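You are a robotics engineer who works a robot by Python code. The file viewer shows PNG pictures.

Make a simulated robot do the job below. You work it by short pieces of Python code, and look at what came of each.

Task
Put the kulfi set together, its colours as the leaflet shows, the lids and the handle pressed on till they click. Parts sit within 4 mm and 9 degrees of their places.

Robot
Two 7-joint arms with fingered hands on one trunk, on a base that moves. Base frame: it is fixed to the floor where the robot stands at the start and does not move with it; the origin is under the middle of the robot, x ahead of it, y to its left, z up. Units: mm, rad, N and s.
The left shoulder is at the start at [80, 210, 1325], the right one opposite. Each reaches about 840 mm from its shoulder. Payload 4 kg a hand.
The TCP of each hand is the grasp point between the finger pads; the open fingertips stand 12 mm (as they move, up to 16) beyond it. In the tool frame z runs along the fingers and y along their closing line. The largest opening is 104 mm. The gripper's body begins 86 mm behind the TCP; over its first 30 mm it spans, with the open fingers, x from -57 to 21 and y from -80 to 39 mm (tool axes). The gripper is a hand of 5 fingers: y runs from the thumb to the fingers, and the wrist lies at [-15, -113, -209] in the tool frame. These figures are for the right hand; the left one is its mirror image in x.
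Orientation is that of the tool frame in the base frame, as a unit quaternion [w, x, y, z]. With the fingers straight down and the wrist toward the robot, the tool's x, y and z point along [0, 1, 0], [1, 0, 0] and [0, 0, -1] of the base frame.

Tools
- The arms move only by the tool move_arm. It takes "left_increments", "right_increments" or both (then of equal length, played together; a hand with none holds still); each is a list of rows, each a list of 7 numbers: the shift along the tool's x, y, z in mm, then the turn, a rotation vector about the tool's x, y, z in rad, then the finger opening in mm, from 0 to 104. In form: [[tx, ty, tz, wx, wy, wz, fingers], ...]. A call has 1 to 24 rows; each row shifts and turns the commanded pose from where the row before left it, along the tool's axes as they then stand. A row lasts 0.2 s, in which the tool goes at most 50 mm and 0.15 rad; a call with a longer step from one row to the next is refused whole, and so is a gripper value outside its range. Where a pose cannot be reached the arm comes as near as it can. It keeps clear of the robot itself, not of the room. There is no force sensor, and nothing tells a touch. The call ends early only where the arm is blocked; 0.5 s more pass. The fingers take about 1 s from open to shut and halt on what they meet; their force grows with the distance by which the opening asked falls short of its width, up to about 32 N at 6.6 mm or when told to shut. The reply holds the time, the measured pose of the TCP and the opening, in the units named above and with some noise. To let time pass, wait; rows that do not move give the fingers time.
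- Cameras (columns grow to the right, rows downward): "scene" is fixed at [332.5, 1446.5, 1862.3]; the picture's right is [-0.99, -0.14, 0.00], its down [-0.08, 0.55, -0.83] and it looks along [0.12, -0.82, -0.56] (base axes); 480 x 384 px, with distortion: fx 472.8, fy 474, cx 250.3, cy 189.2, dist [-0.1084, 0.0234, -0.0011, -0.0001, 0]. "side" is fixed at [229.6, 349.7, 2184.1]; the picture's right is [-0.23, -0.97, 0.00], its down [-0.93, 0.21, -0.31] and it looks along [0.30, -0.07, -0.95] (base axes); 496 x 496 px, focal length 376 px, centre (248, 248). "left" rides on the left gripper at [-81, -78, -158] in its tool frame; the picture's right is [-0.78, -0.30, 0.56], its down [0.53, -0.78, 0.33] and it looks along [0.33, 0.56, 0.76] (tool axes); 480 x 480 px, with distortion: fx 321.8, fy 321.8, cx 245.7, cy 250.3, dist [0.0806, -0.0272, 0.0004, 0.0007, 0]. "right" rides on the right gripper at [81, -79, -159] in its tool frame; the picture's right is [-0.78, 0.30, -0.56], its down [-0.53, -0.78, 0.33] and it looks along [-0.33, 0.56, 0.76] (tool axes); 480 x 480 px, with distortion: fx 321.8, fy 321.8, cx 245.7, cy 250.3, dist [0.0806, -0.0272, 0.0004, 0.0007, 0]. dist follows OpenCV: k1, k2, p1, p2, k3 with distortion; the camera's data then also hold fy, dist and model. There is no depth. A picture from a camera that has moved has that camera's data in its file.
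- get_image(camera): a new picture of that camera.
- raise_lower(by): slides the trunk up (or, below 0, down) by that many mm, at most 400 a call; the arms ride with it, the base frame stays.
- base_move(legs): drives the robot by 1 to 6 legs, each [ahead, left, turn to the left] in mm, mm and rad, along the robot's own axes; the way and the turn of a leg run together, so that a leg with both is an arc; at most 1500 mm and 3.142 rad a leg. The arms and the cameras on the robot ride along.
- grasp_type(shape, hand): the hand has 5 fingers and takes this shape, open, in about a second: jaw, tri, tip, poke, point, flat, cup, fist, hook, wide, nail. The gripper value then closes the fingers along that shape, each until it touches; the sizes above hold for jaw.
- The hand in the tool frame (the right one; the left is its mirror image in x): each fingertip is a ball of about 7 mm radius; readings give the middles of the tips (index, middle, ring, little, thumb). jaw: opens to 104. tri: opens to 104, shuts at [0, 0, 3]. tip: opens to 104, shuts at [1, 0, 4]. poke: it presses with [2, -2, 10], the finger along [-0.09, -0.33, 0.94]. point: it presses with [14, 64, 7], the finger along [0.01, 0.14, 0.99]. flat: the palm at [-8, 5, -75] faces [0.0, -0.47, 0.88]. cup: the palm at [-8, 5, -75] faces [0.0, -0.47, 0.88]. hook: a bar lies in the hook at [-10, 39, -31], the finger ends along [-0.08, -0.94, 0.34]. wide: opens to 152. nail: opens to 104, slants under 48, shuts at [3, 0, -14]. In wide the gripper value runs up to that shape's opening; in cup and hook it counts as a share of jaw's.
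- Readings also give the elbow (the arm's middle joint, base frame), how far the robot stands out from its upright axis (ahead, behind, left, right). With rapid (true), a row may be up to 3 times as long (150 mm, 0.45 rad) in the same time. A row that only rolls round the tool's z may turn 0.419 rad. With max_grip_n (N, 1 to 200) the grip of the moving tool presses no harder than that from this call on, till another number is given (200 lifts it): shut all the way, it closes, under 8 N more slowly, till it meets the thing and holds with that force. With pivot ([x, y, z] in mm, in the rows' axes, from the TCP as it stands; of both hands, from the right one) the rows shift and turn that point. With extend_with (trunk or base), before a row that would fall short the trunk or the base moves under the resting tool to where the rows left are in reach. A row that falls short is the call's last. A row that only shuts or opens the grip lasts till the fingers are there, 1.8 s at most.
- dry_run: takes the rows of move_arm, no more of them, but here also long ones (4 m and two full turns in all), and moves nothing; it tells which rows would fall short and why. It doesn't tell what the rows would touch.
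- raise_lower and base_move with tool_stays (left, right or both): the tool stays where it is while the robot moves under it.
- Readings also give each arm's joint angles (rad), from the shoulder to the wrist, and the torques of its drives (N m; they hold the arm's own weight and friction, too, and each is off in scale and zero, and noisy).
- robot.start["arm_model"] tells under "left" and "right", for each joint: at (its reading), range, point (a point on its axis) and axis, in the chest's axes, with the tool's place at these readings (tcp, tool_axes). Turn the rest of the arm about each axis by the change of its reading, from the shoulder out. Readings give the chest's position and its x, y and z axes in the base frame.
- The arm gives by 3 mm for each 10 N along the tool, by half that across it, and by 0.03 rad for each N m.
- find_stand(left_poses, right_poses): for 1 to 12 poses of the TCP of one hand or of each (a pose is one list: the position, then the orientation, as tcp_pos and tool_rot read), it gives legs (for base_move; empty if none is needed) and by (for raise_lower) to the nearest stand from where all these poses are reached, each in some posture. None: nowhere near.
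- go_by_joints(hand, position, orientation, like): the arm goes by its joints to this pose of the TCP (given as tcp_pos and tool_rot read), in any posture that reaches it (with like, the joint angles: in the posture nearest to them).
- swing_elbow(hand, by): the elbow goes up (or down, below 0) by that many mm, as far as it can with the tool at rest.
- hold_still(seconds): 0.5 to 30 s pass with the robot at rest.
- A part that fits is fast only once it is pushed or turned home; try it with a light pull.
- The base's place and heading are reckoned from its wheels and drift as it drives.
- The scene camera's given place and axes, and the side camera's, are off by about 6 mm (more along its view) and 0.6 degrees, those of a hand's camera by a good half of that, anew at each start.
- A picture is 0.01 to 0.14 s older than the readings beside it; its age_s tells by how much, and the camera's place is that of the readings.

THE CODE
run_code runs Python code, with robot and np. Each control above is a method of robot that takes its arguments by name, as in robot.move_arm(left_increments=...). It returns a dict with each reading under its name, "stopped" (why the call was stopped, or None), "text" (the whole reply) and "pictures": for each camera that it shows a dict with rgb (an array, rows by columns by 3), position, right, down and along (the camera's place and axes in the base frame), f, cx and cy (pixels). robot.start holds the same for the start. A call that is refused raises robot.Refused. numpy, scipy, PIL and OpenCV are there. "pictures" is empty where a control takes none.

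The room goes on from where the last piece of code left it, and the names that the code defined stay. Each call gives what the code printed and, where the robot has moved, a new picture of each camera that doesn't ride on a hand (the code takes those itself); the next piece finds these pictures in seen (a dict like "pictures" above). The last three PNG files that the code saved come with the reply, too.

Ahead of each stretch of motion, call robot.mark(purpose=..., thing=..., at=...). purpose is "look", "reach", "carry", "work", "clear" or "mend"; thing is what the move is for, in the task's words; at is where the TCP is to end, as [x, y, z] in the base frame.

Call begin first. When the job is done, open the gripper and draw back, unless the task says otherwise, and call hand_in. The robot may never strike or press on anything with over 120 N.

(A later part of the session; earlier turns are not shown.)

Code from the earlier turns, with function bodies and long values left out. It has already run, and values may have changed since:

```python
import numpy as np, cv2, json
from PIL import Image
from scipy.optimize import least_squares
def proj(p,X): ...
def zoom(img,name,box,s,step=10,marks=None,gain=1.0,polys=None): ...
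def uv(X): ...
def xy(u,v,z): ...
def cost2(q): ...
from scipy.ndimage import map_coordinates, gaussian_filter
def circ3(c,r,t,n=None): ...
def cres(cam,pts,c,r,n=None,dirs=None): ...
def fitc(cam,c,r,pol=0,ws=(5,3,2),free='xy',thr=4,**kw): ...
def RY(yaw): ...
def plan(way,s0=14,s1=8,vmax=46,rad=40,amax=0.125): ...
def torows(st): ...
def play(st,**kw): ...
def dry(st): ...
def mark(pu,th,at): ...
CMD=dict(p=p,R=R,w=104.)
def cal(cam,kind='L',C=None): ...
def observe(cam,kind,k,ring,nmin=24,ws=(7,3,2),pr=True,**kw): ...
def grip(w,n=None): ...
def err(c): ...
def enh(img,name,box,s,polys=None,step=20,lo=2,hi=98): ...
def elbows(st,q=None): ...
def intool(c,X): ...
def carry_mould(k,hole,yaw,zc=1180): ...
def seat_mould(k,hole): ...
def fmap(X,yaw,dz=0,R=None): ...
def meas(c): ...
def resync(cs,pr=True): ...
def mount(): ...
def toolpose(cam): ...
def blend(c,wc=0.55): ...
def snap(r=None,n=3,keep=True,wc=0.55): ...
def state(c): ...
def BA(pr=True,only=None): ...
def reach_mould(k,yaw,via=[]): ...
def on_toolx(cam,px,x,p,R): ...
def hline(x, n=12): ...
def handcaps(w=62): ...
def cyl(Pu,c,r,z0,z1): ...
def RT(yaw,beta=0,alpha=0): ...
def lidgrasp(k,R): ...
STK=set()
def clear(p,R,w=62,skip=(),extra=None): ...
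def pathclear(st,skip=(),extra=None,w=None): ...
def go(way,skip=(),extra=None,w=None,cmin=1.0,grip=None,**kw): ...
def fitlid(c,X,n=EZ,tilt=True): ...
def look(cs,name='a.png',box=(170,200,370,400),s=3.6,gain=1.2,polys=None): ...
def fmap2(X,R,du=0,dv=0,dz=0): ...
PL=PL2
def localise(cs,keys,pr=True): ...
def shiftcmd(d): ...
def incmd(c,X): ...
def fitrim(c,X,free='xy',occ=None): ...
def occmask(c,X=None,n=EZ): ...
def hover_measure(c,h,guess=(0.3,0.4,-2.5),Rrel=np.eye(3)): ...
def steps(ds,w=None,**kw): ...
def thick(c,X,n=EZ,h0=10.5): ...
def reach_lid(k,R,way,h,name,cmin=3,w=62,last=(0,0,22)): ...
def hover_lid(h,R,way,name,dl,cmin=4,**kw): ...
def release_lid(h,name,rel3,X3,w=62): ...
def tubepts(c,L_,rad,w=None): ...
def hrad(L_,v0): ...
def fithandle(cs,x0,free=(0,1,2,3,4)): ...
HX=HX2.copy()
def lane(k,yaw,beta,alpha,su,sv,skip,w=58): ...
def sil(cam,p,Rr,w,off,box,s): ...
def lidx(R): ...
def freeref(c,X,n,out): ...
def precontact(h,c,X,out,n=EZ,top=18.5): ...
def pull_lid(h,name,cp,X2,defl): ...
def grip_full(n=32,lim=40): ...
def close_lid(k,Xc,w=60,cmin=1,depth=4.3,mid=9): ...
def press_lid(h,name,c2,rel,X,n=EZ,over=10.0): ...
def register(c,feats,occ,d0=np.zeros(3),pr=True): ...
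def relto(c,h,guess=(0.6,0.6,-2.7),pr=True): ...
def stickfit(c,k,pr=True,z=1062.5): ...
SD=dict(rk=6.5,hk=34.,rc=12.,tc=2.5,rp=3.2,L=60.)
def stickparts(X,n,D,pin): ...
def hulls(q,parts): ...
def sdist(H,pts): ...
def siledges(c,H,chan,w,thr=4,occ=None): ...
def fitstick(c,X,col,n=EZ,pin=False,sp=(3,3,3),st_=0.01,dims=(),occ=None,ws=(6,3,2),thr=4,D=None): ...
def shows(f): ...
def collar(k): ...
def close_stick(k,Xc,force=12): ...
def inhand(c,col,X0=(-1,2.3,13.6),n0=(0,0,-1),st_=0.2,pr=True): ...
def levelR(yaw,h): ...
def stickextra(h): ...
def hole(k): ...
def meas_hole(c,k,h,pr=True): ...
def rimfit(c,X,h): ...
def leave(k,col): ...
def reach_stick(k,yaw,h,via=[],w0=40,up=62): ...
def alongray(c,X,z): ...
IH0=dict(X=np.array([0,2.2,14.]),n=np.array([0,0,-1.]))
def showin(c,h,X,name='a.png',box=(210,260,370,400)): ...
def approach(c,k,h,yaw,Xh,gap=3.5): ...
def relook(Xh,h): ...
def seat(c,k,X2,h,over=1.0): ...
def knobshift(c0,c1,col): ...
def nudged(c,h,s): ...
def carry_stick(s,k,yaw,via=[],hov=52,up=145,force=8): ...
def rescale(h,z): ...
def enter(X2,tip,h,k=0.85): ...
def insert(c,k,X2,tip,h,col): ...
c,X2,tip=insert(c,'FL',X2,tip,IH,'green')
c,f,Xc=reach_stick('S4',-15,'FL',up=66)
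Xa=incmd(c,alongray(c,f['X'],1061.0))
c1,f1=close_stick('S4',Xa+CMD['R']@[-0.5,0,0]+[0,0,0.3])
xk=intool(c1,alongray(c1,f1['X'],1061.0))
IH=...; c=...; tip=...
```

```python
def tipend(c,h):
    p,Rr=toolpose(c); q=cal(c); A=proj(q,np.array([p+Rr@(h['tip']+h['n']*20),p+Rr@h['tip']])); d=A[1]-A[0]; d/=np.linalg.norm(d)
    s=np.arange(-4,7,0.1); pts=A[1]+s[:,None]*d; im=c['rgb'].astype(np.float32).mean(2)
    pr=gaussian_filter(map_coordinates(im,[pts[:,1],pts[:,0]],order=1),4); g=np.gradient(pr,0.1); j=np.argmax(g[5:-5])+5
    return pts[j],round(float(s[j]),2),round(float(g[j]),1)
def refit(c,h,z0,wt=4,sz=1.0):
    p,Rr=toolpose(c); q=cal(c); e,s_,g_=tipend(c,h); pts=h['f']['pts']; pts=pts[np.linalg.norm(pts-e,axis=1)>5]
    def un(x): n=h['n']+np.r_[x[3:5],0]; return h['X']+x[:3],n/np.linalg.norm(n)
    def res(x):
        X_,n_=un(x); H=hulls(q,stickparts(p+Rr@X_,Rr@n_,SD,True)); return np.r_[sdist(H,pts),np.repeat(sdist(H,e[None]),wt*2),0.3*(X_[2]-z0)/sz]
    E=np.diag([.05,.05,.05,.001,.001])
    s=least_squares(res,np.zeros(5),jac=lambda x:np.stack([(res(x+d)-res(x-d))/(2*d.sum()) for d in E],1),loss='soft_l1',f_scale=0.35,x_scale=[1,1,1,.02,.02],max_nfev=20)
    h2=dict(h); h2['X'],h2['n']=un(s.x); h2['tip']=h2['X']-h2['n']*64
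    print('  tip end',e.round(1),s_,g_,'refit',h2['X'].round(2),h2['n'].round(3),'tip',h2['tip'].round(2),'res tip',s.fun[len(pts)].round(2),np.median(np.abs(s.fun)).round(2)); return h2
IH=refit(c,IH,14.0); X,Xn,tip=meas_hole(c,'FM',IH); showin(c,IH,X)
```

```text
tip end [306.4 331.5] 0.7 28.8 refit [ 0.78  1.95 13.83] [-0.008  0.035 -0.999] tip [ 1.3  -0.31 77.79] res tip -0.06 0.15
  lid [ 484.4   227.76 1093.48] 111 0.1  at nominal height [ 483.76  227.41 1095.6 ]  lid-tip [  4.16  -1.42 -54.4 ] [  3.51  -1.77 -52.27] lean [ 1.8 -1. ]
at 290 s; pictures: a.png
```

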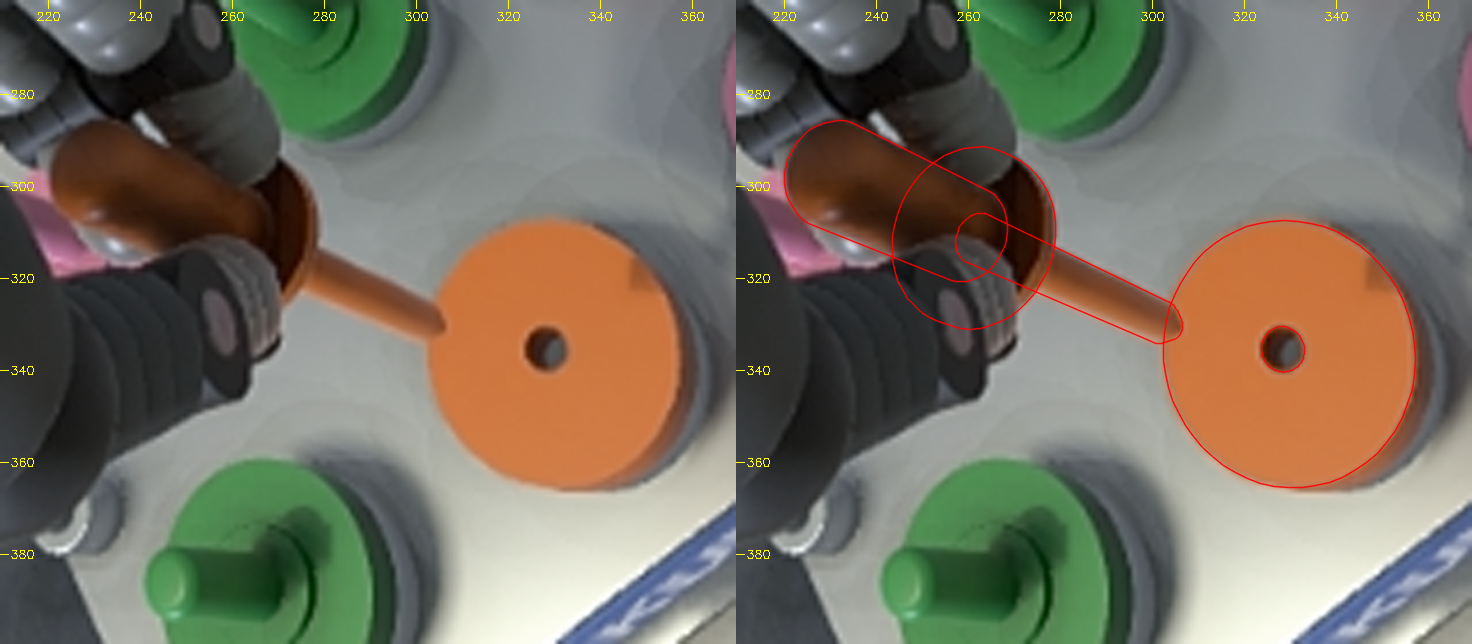

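```python
c,X2,tip=approach(c,'FM',IH,-12,(X+Xn)/2)
```

```text
rows 4 clearance (21.4, 'stand', 'part', 3)
t 290.8 cmd [ 482.8  227.5 1175.7] meas-cmd [-1.   1.4  0.2] [4. 0. 4.] w 4.1 q [ 0.03  1.61  1.89  2.19 -0.86 -1.71 -2.22] elbow [ 495.   11. 1459.]
  lid [ 483.96  227.12 1094.54] [89, 92, 0.12] lid-tip [-0.94 -1.27 -3.51] lean [-0.  -0.1]
at 291 s; pictures: scene, side, a.png
```

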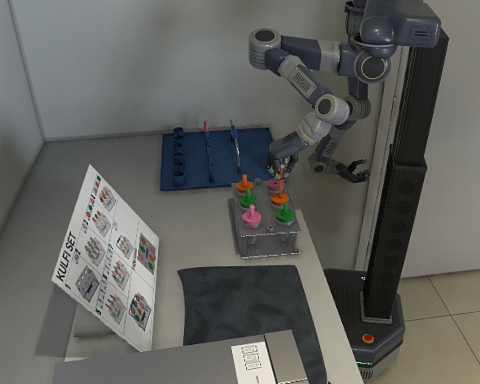

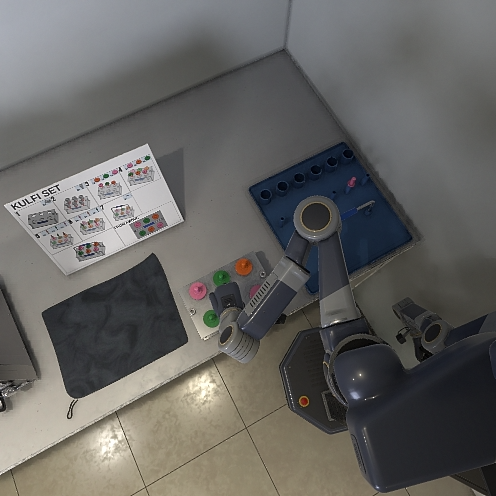

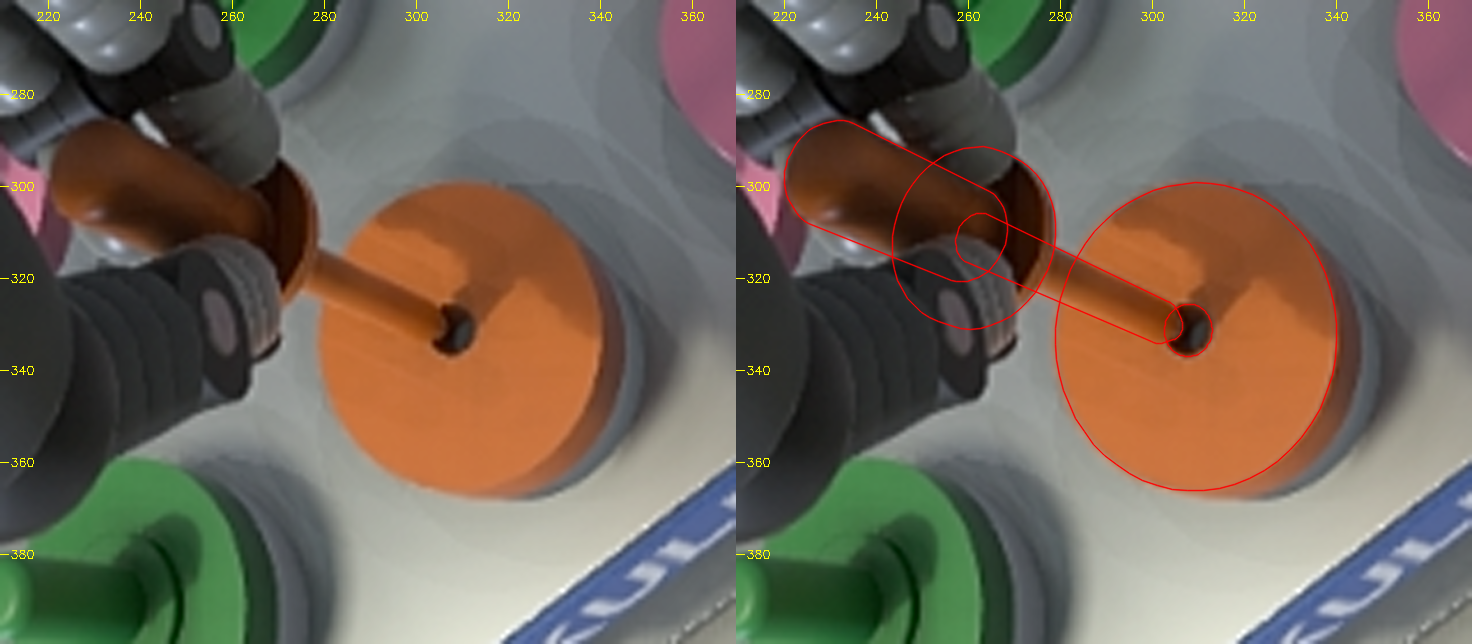

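```python
c,X2,tip=insert(c,'FM',X2,tip,IH,'orange')
```

```text
t 291.9 cmd [ 482.   226.4 1161.2] meas-cmd [-0.8  0.7 -0. ] [5. 1. 3.] w 4.1 q [ 0.03  1.57  1.94  2.19 -0.81 -1.7  -2.24] elbow [ 497.   11. 1454.]
  lid [ 484.04  227.53 1094.54] [70, 74, 0.17] lid-tip [-0.15  0.55 11.07] collar-lid [ 0.14 -0.64 52.93]
  knob shift [1 0] 0.88
  rows 5 clearance (26.4, 'stand', 'tip', 4)
t 293.3 cmd [ 481.9  226.9 1111.4] meas-cmd [-1.9  0.7 -0.3] [5. 0. 3.] w 4.0 q [ 0.06  1.46  2.1   2.11 -0.66 -1.63 -2.3 ] elbow [ 498.   19. 1421.]
  lid [ 483.99  227.94 1094.54] [47, 55, 0.19] lid-tip [ 0.41  0.42 61.06] collar-lid [-0.42 -0.51  2.94]
at 293 s; pictures: scene, side, b.png, a.png
```

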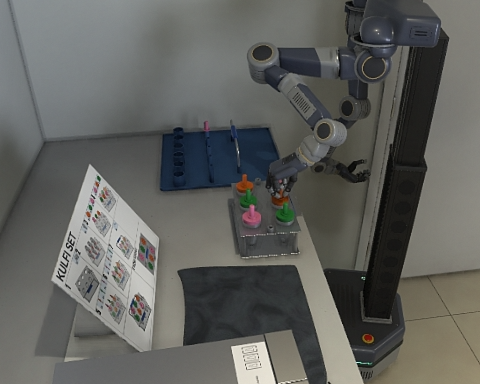

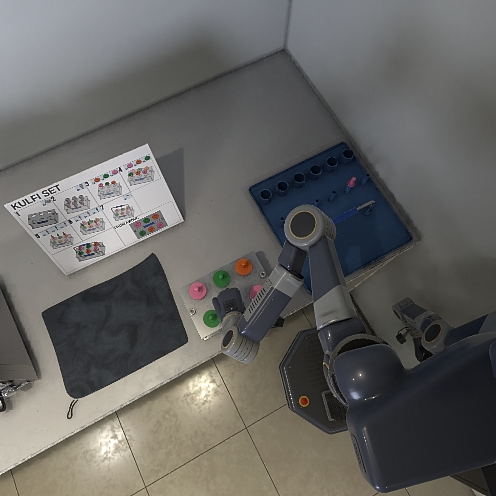

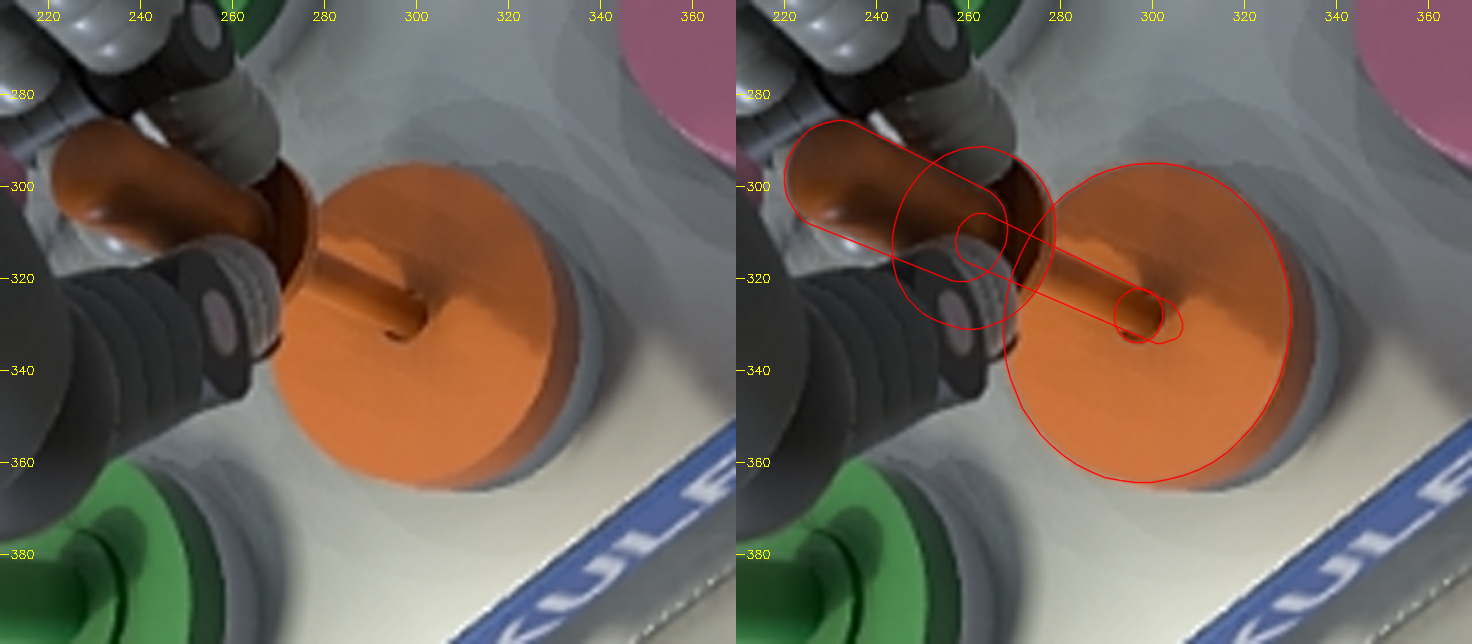

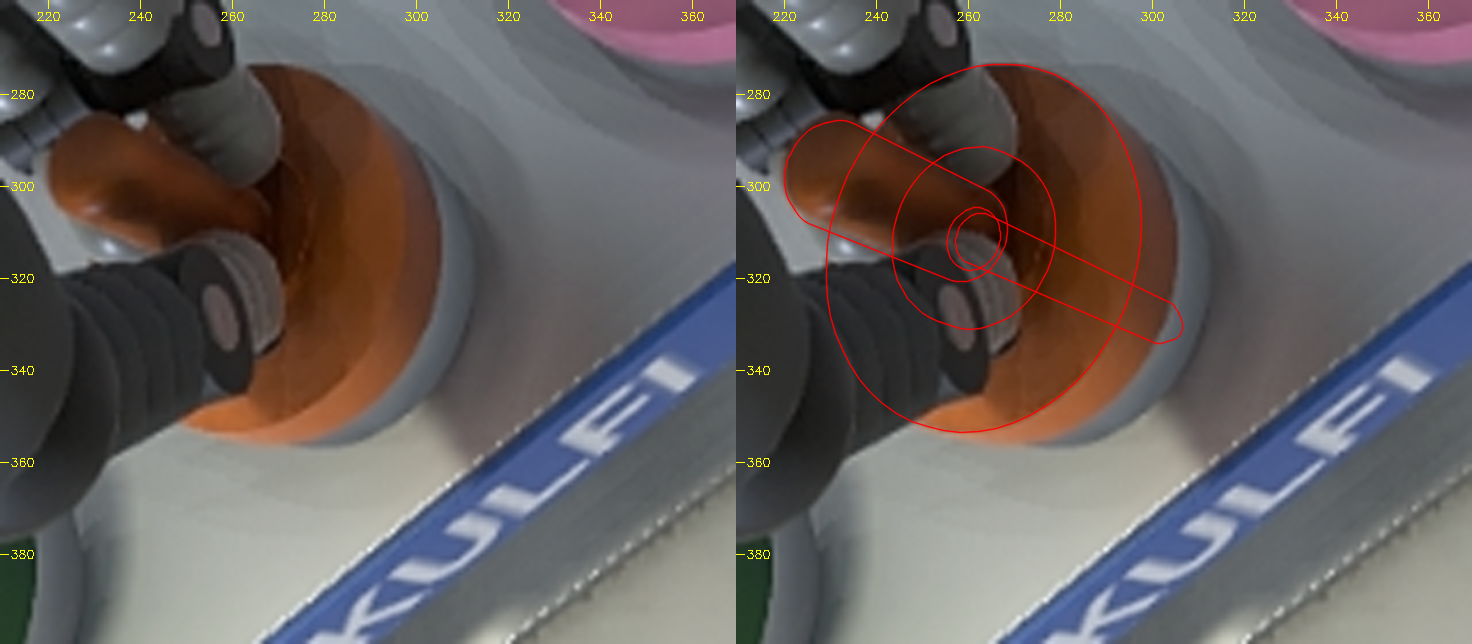

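```python
leave('FM','orange')
c,f,Xc=reach_stick('S5',-20,'FM',up=66)
Xa=incmd(c,alongray(c,f['X'],1061.0)); print(uv(Xa).round(1))
look([c,c],'a.png',box=(200,230,360,390),s=4.5,polys=[None,f['H']])
Image.fromarray(zoom(c['rgb'],None,(0,0,480,480),2.2,step=40,gain=1.3)).save('b.png')
```

```text
rows 18 clearance (9.3, 'stkFM', 'tip', 0)
t 299.6 cmd [ 666.5 -302.4 1112.5] meas-cmd [ 1.4  1.3 -0.6] [-3.  0.  7.] w 36.9 q [-0.99  1.44  1.85  0.98 -1.54 -0.63 -0.12] elbow [ 285. -189. 1409.]
  stick [ 665.55 -303.33 1062.65] tilt [-0.3 -0.1] {'rk': 6.45, 'hk': 33.0, 'rc': 12.0, 'tc': 3.0, 'rp': 3.5, 'L': 61.0, 'rt': 2.25, 'tl': 4.0} 107 107 0.12
  in cmd [ 664.9 -303.8 1062.9]
[ 665.7 -303.5 1061.3]
at 300 s; pictures: scene, side, a.png, b.png
```

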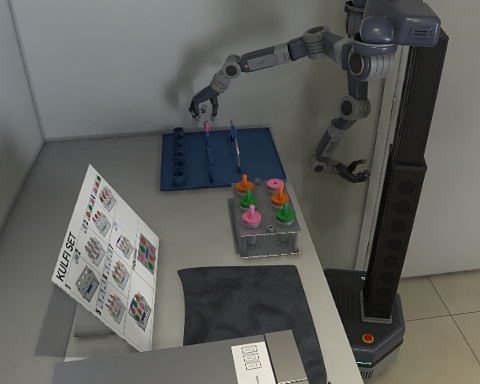

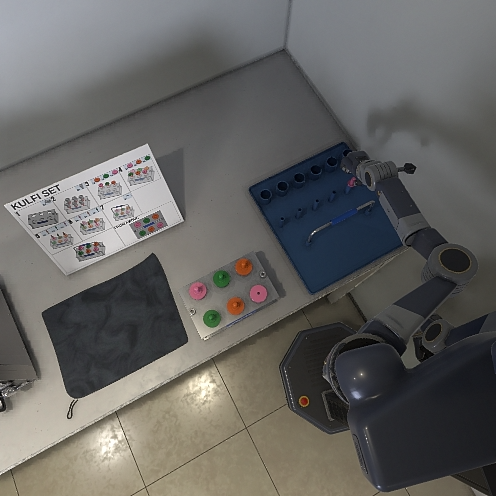

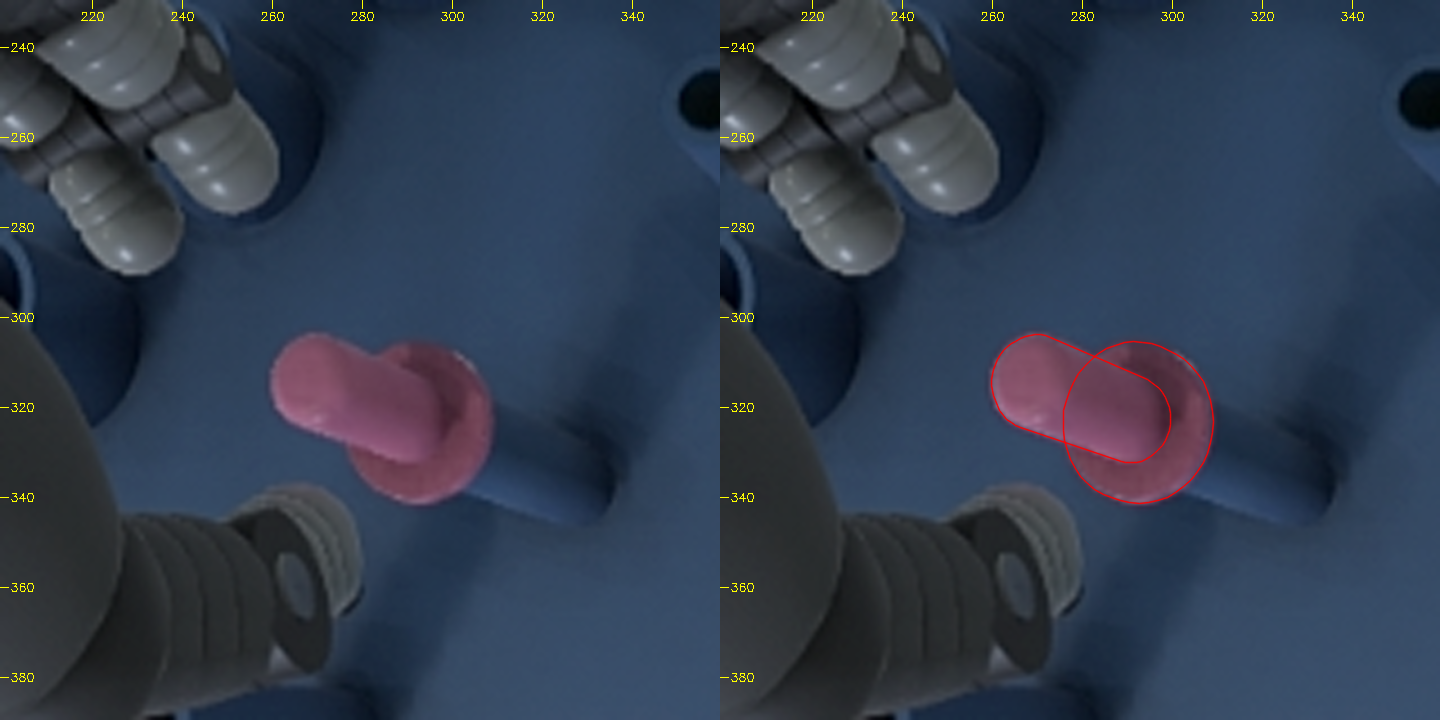

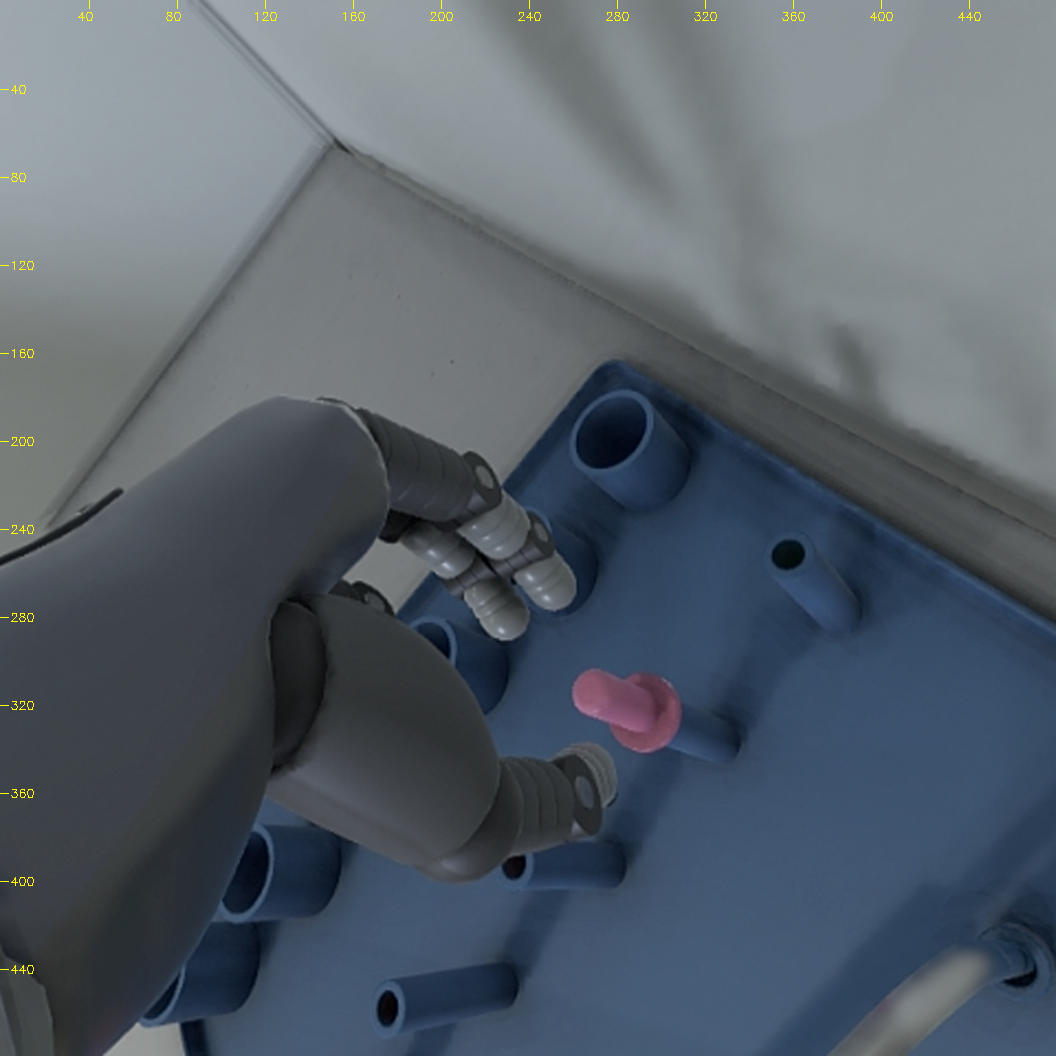

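```python
c1,f1=close_stick('S5',Xa+CMD['R']@[-0.9,0,0]+[0,0,0.3])
xk=intool(c1,alongray(c1,f1['X'],1061.0)); print('  at known height',xk.round(2))
look([c1,c1],'b.png',box=(200,230,360,390),s=4.5,polys=[None,f1['H']])
if abs(xk[0]-0.3)<1.6 and abs(xk[1]-2)<2:
    c=carry_stick('S5','FR',-12)
    IH=inhand(c,'pink',IH0['X']); IH=refit(c,IH,xk[2]); X,Xn,tip=meas_hole(c,'FR',IH); showin(c,IH,X)
```

```text
rows 4 clearance (38.0, 'tube6', 'tip', 3)
t 300.9 cmd [ 663.8 -303.5 1075.6] meas-cmd [1.  1.6 0.6] [-1. -0.  8.] w 27.8 q [-0.98  1.38  1.88  0.93 -1.54 -0.56 -0.09] elbow [ 286. -188. 1393.]
  in tool [ 0.41  2.33 13.92] 115 119 0.14
  at known height [ 0.84  2.77 14.82]
18 (43.3, 'tube6', 'tip', 0) every row is in reach
  width 4.6
  rows 18 clearance (43.3, 'tube6', 'tip', 0)
t 307.3 cmd [ 481.2  152.3 1225.6] meas-cmd [-1.7  0.9 -0.7] [2. 3. 2.] w 3.1 q [-0.41  1.57  1.63  2.38 -0.92 -1.74 -1.87] elbow [ 433. -104. 1446.]
  in hand [ 0.82  1.17 13.66] [ 0.015  0.036 -0.999] tip [-0.17 -1.15 77.61] 114 118 0.21
  tip end [308.4 331.6] 2.8 29.7 refit [ 0.88  1.21 13.78] [ 0.016  0.037 -0.999] tip [-0.16 -1.14 77.73] res tip -0.01 0.13
  lid [ 483.71  151.74 1094.77] 109 0.09  at nominal height [ 483.43  151.59 1095.6 ]  lid-tip [  4.41  -1.19 -52.77] [  4.13  -1.33 -51.94] lean [2.3 0.3]
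at 307 s; pictures: scene, side, b.png, a.png
```

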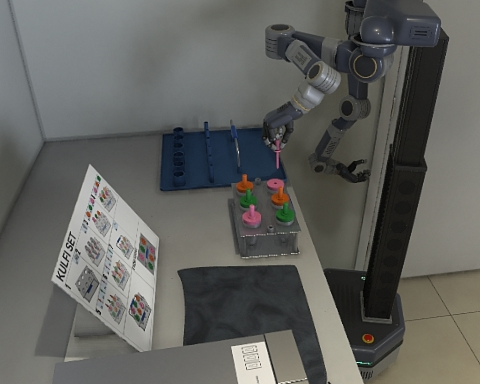

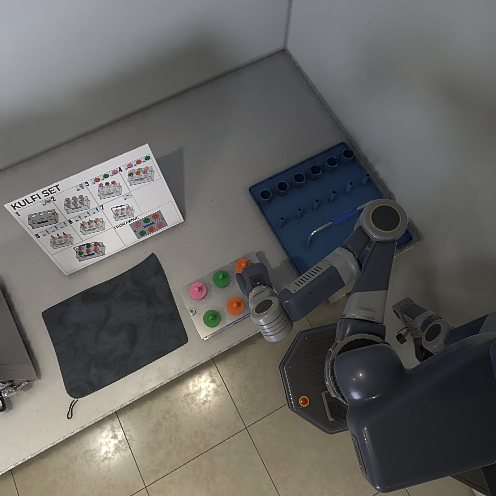

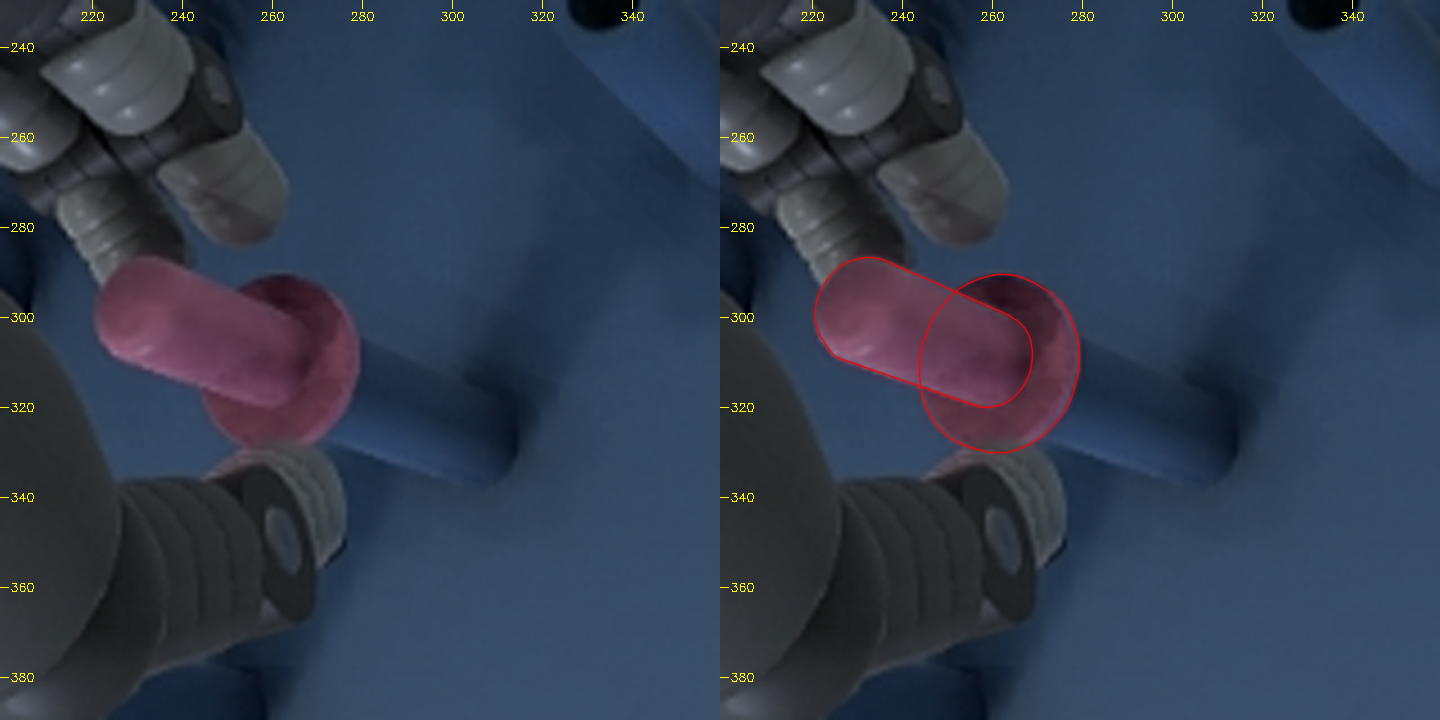

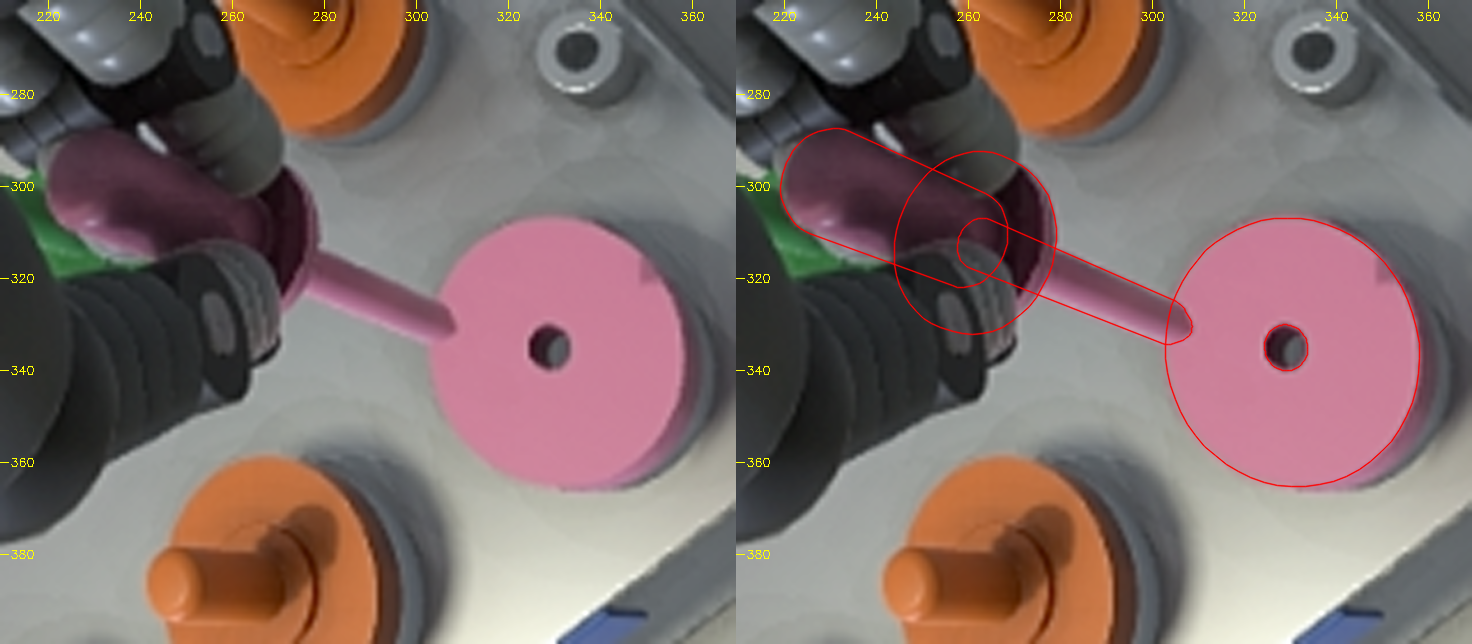

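```python
c,X2,tip=approach(c,'FR',IH,-12,(X+Xn)/2)
if np.linalg.norm((X2-tip)[:2])<2.2 and knobshift(PL[-2],c,'pink')[1]>0.8:
    c,X2,tip=insert(c,'FR',X2,tip,IH,'pink')
```

```text
rows 4 clearance (22.4, 'stand', 'part', 3)
t 308.4 cmd [ 482.5  150.5 1176.7] meas-cmd [-0.9  1.6  0.7] [ 6. -1.  2.] w 3.1 q [-0.41  1.48  1.9   2.37 -0.63 -1.67 -1.97] elbow [ 429. -104. 1424.]
  lid [ 483.41  150.66 1095.18] [100, 102, 0.14] lid-tip [-0.72 -1.37 -4.17] lean [-0.1 -0.1]
t 309.5 cmd [ 481.9  149.3 1162.2] meas-cmd [-0.7  2.1 -1.7] [ 4. -1.  3.] w 3.1 q [-0.41  1.45  1.97  2.36 -0.56 -1.64 -1.99] elbow [ 433. -103. 1412.]
  lid [ 483.58  151.07 1095.18] [77, 81, 0.11] lid-tip [ 0.01  0.05 11.4 ] collar-lid [-0.05 -0.1  52.6 ]
  knob shift [-1  0] 0.89
  rows 5 clearance (27.1, 'stand', 'tip', 4)
t 310.9 cmd [ 482.   149.4 1112.1] meas-cmd [-0.9  1.6 -0.7] [ 4. -2.  3.] w 3.1 q [-0.4   1.35  2.16  2.27 -0.37 -1.57 -2.05] elbow [ 434.  -99. 1390.]
  lid [ 483.67  150.7  1095.18] [46, 54, 0.18] lid-tip [ 0.14 -0.17 61.16] collar-lid [-0.21  0.11  2.84]
at 311 s; pictures: scene, side, b.png, a.png
```

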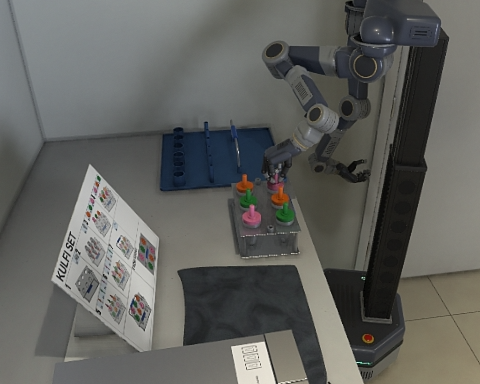

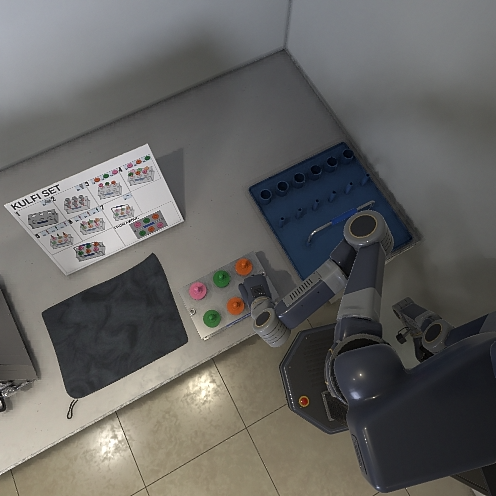

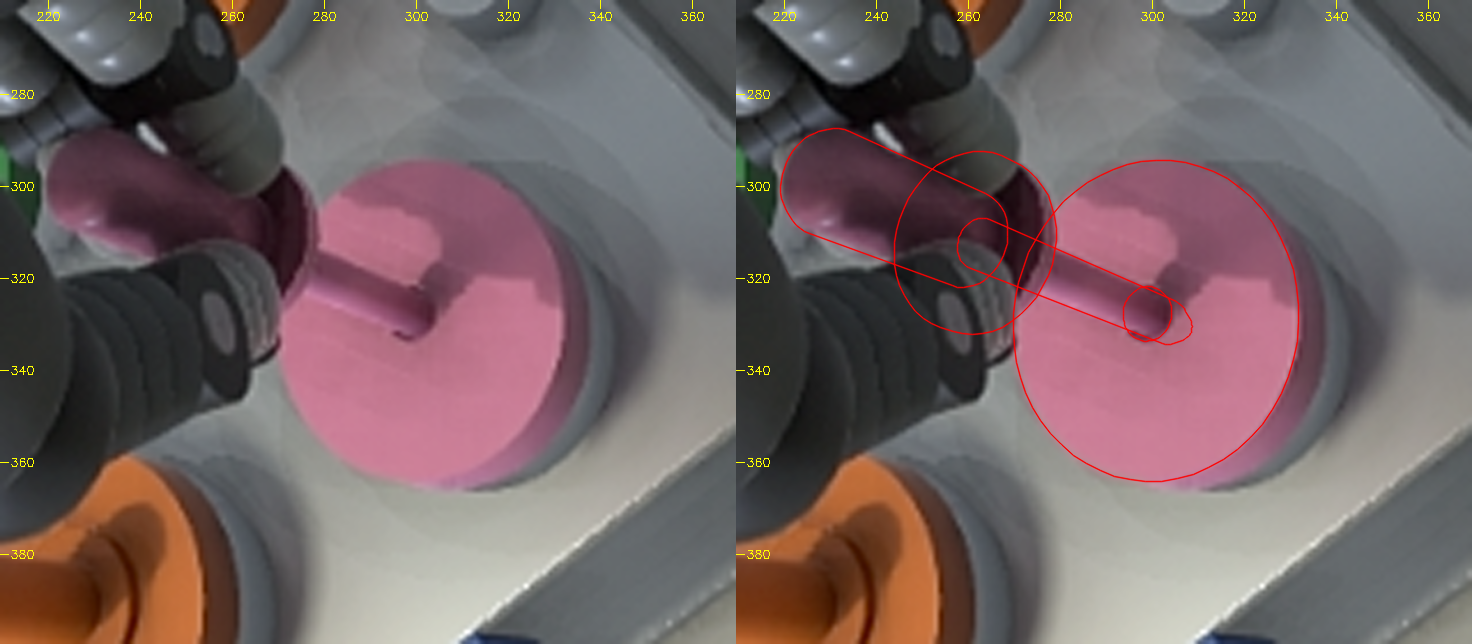

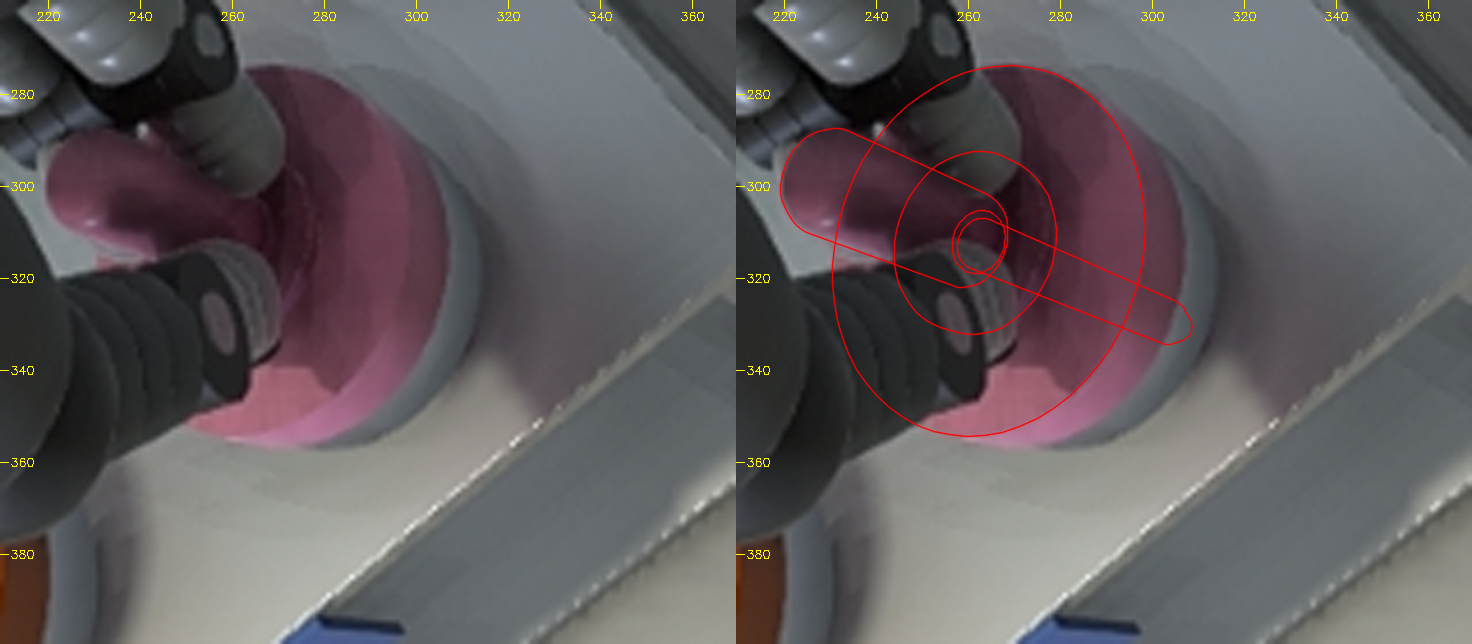

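```python
print(HX)
STK.add('FR')
p,Rr=toolpose(c); q=cal(c)
pl=[]
for x0 in (0,10,20):
    for sx in (-118,118):
        pl.append(proj(q,np.array([p+Rr@[sx+x0,-3,z] for z in np.linspace(25,99,8)])))
Image.fromarray(zoom(PL[-2]['rgb'],None,(0,0,480,480),2.2,step=40,gain=1.2,polys=pl)).save('a.png')
R=RT(0); tg=xy(571,-210,1096)
print(dry([(CMD['p']+[0,0,66],CMD['R'],0),(tg+[0,0,70],R,0),(tg,R,0),(tg+[0,0,60],R,0),(xy(530,222,1235),R,0),(xy(530,222,1160),R,0)]))
```

```text
[ 566.         -203.60128749    0.            0.045      1091.1851681    20.64863122]
every row is in reach
at 311 s; pictures: scene, side, a.png
```

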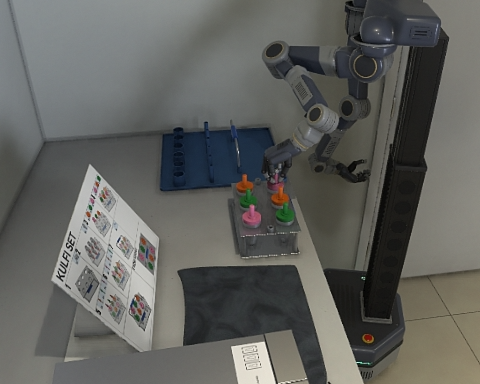

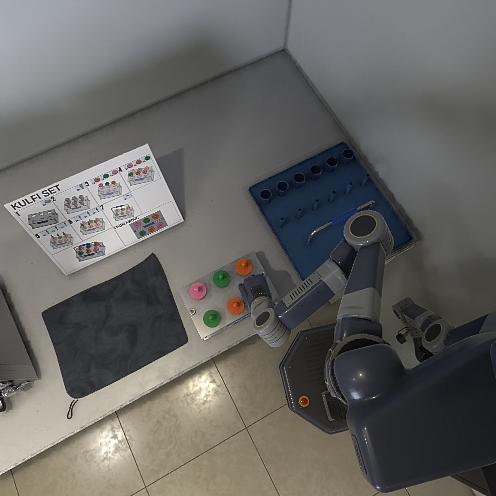

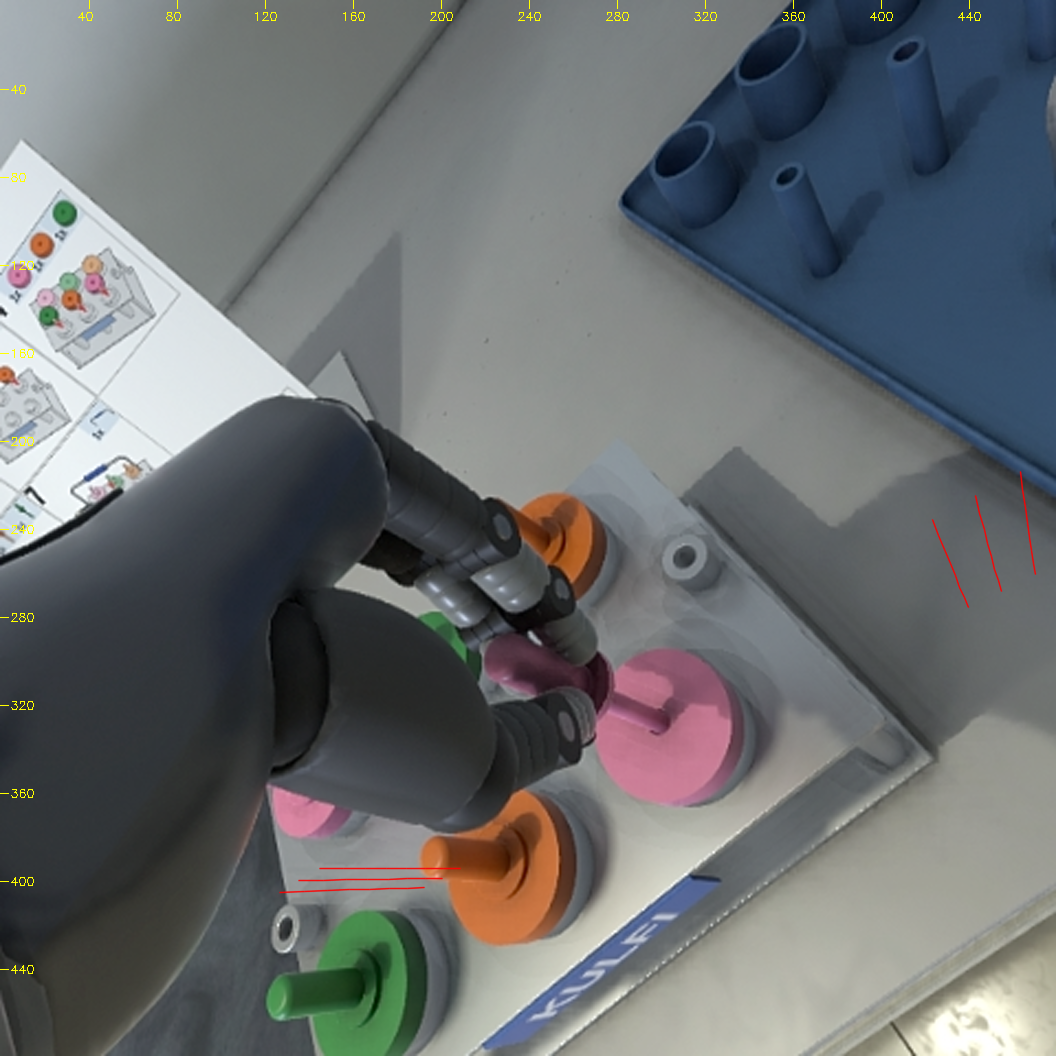

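```python
leave('FR','pink')
R=RT(0); tgH=xy(HX[0]+93*HX[3],HX[1]-10,HX[4]+4.5); mark('reach','handle',tgH)
go([(CMD['p']+[0,0,66],CMD['R'],42,32),(tgH+[0,0,76],R,48,30),(tgH+[0,0,36],R,46)],s0=12,s1=10,skip=('FR',),cmin=5)
c=snap(n=6); state(c); cH0=c
HX1=fithandle([c],HX)
q=cal(c)
Image.fromarray(zoom(c['rgb'],None,(0,0,480,480),2.4,step=40,gain=1.3,polys=[proj(q,hline(HX1))])).save('a.png')
```

```text
rows 14 clearance (9.6, 'stkFR', 'tip', 0)
t 316.3 cmd [ 570.2 -213.6 1131.7] meas-cmd [-0.6  1.  -0.3] [ 3. -3.  5.] w 45.6 q [-1.41  1.43  1.8   1.57 -1.51 -0.7   0.12] elbow [ 159. -195. 1404.]
handle [ 566.812 -204.845    0.001    0.053 1091.467   20.649] top u 571.7 [33] 0.16
at 316 s; pictures: scene, side, a.png
```

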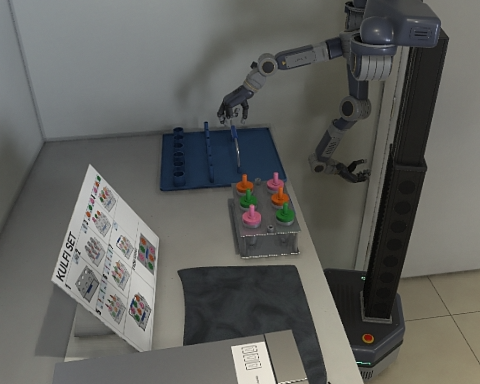

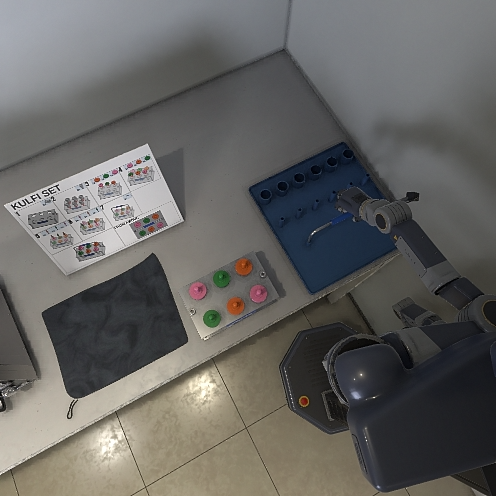

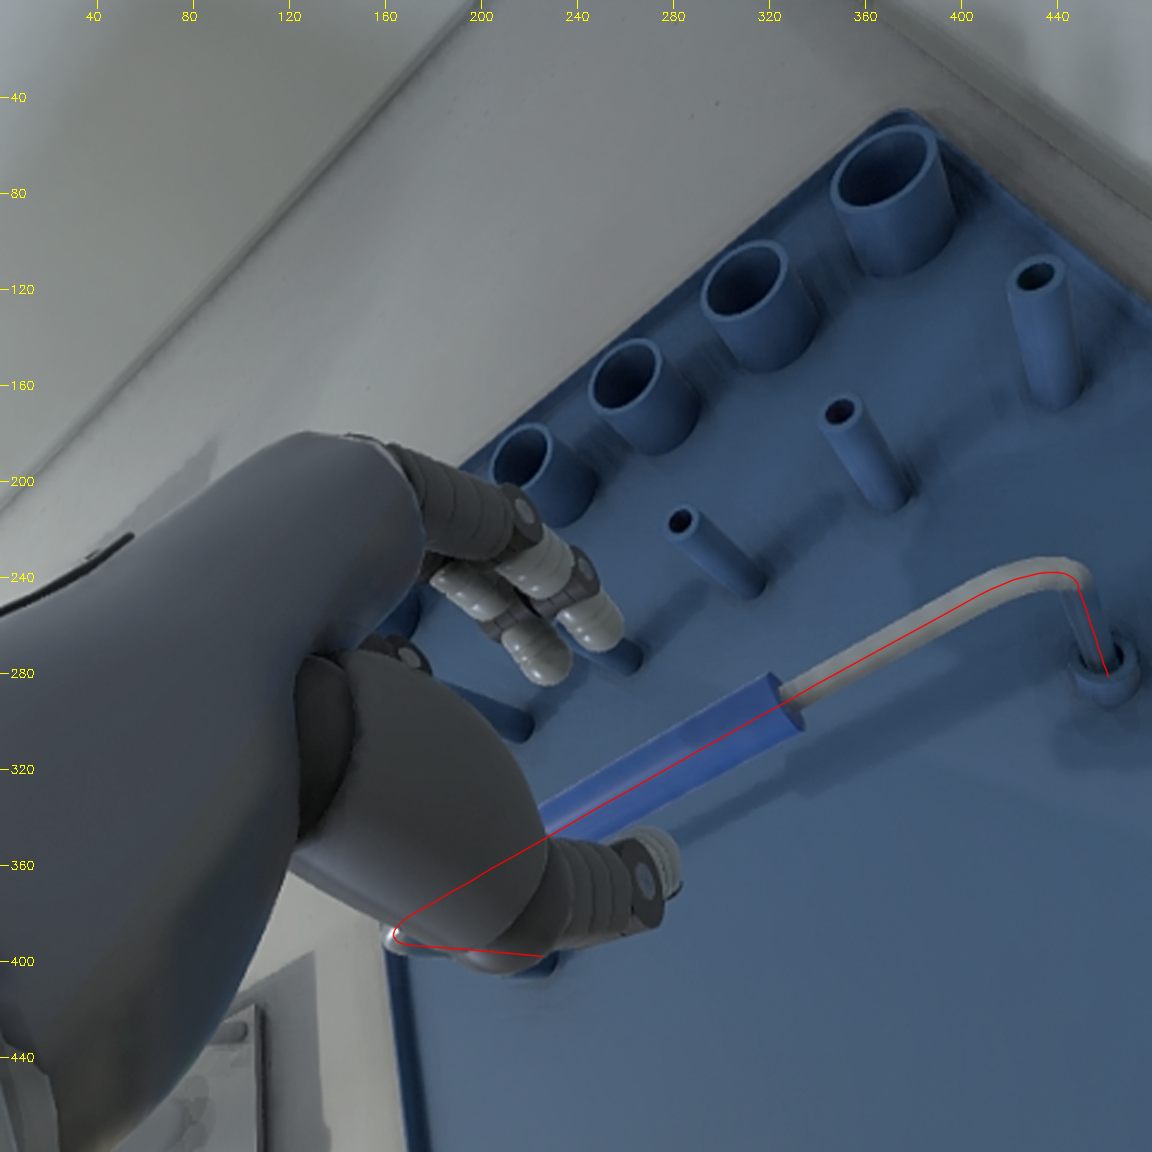

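```python
bar=xy(HX1[0]+(HX1[4]-997)*np.tan(HX1[3]),HX1[1]-10,HX1[4]); print(uv(bar).round(1),intool(c,bar).round(1))
tg=incmd(c,bar)+[0,0,4.5]-R@[0,0.3,0]; print(uv(tg).round(1))
go([(tg+[0,0,18],R,42,8),(tg,R,32)],skip=('H',),s0=9,s1=6,cmin=3)
c=snap(n=6); state(c); cH1=c
HX2=fithandle([c],HX1); HX3=fithandle([cH0,cH1],HX1)
for h_ in (HX2,HX3):
    bar=xy(h_[0]+(h_[4]-997)*np.tan(h_[3]),h_[1],h_[4]); print(intool(c,bar).round(2))
q=cal(c)
Image.fromarray(zoom(c['rgb'],None,(120,180,480,440),4,step=20,gain=1.3,polys=[proj(q,hline(HX2))])).save('a.png')
```

```text
[ 571.8 -214.8 1091.5] [-1.8  1.8 40.1]
[ 571.7 -215.3 1096.1]
  rows 4 clearance (65.4, 'tube4', 'tip', 3)
t 318.3 cmd [ 571.7 -215.3 1096.1] meas-cmd [ 0.5  1.5 -1.6] [ 1. -3.  6.] w 34.0 q [-1.39  1.35  1.85  1.5  -1.46 -0.64  0.15] elbow [ 163. -193. 1387.]
handle [ 566.559 -204.62    -0.       0.054 1091.092   20.649] top u 571.6 [40] 0.19
handle [ 566.359 -204.762    0.002    0.059 1090.669   20.649] top u 571.9 [32, 40] 0.32
[10.   -0.26  4.33]
[9.86 0.   4.75]
at 318 s; pictures: scene, side, a.png
```

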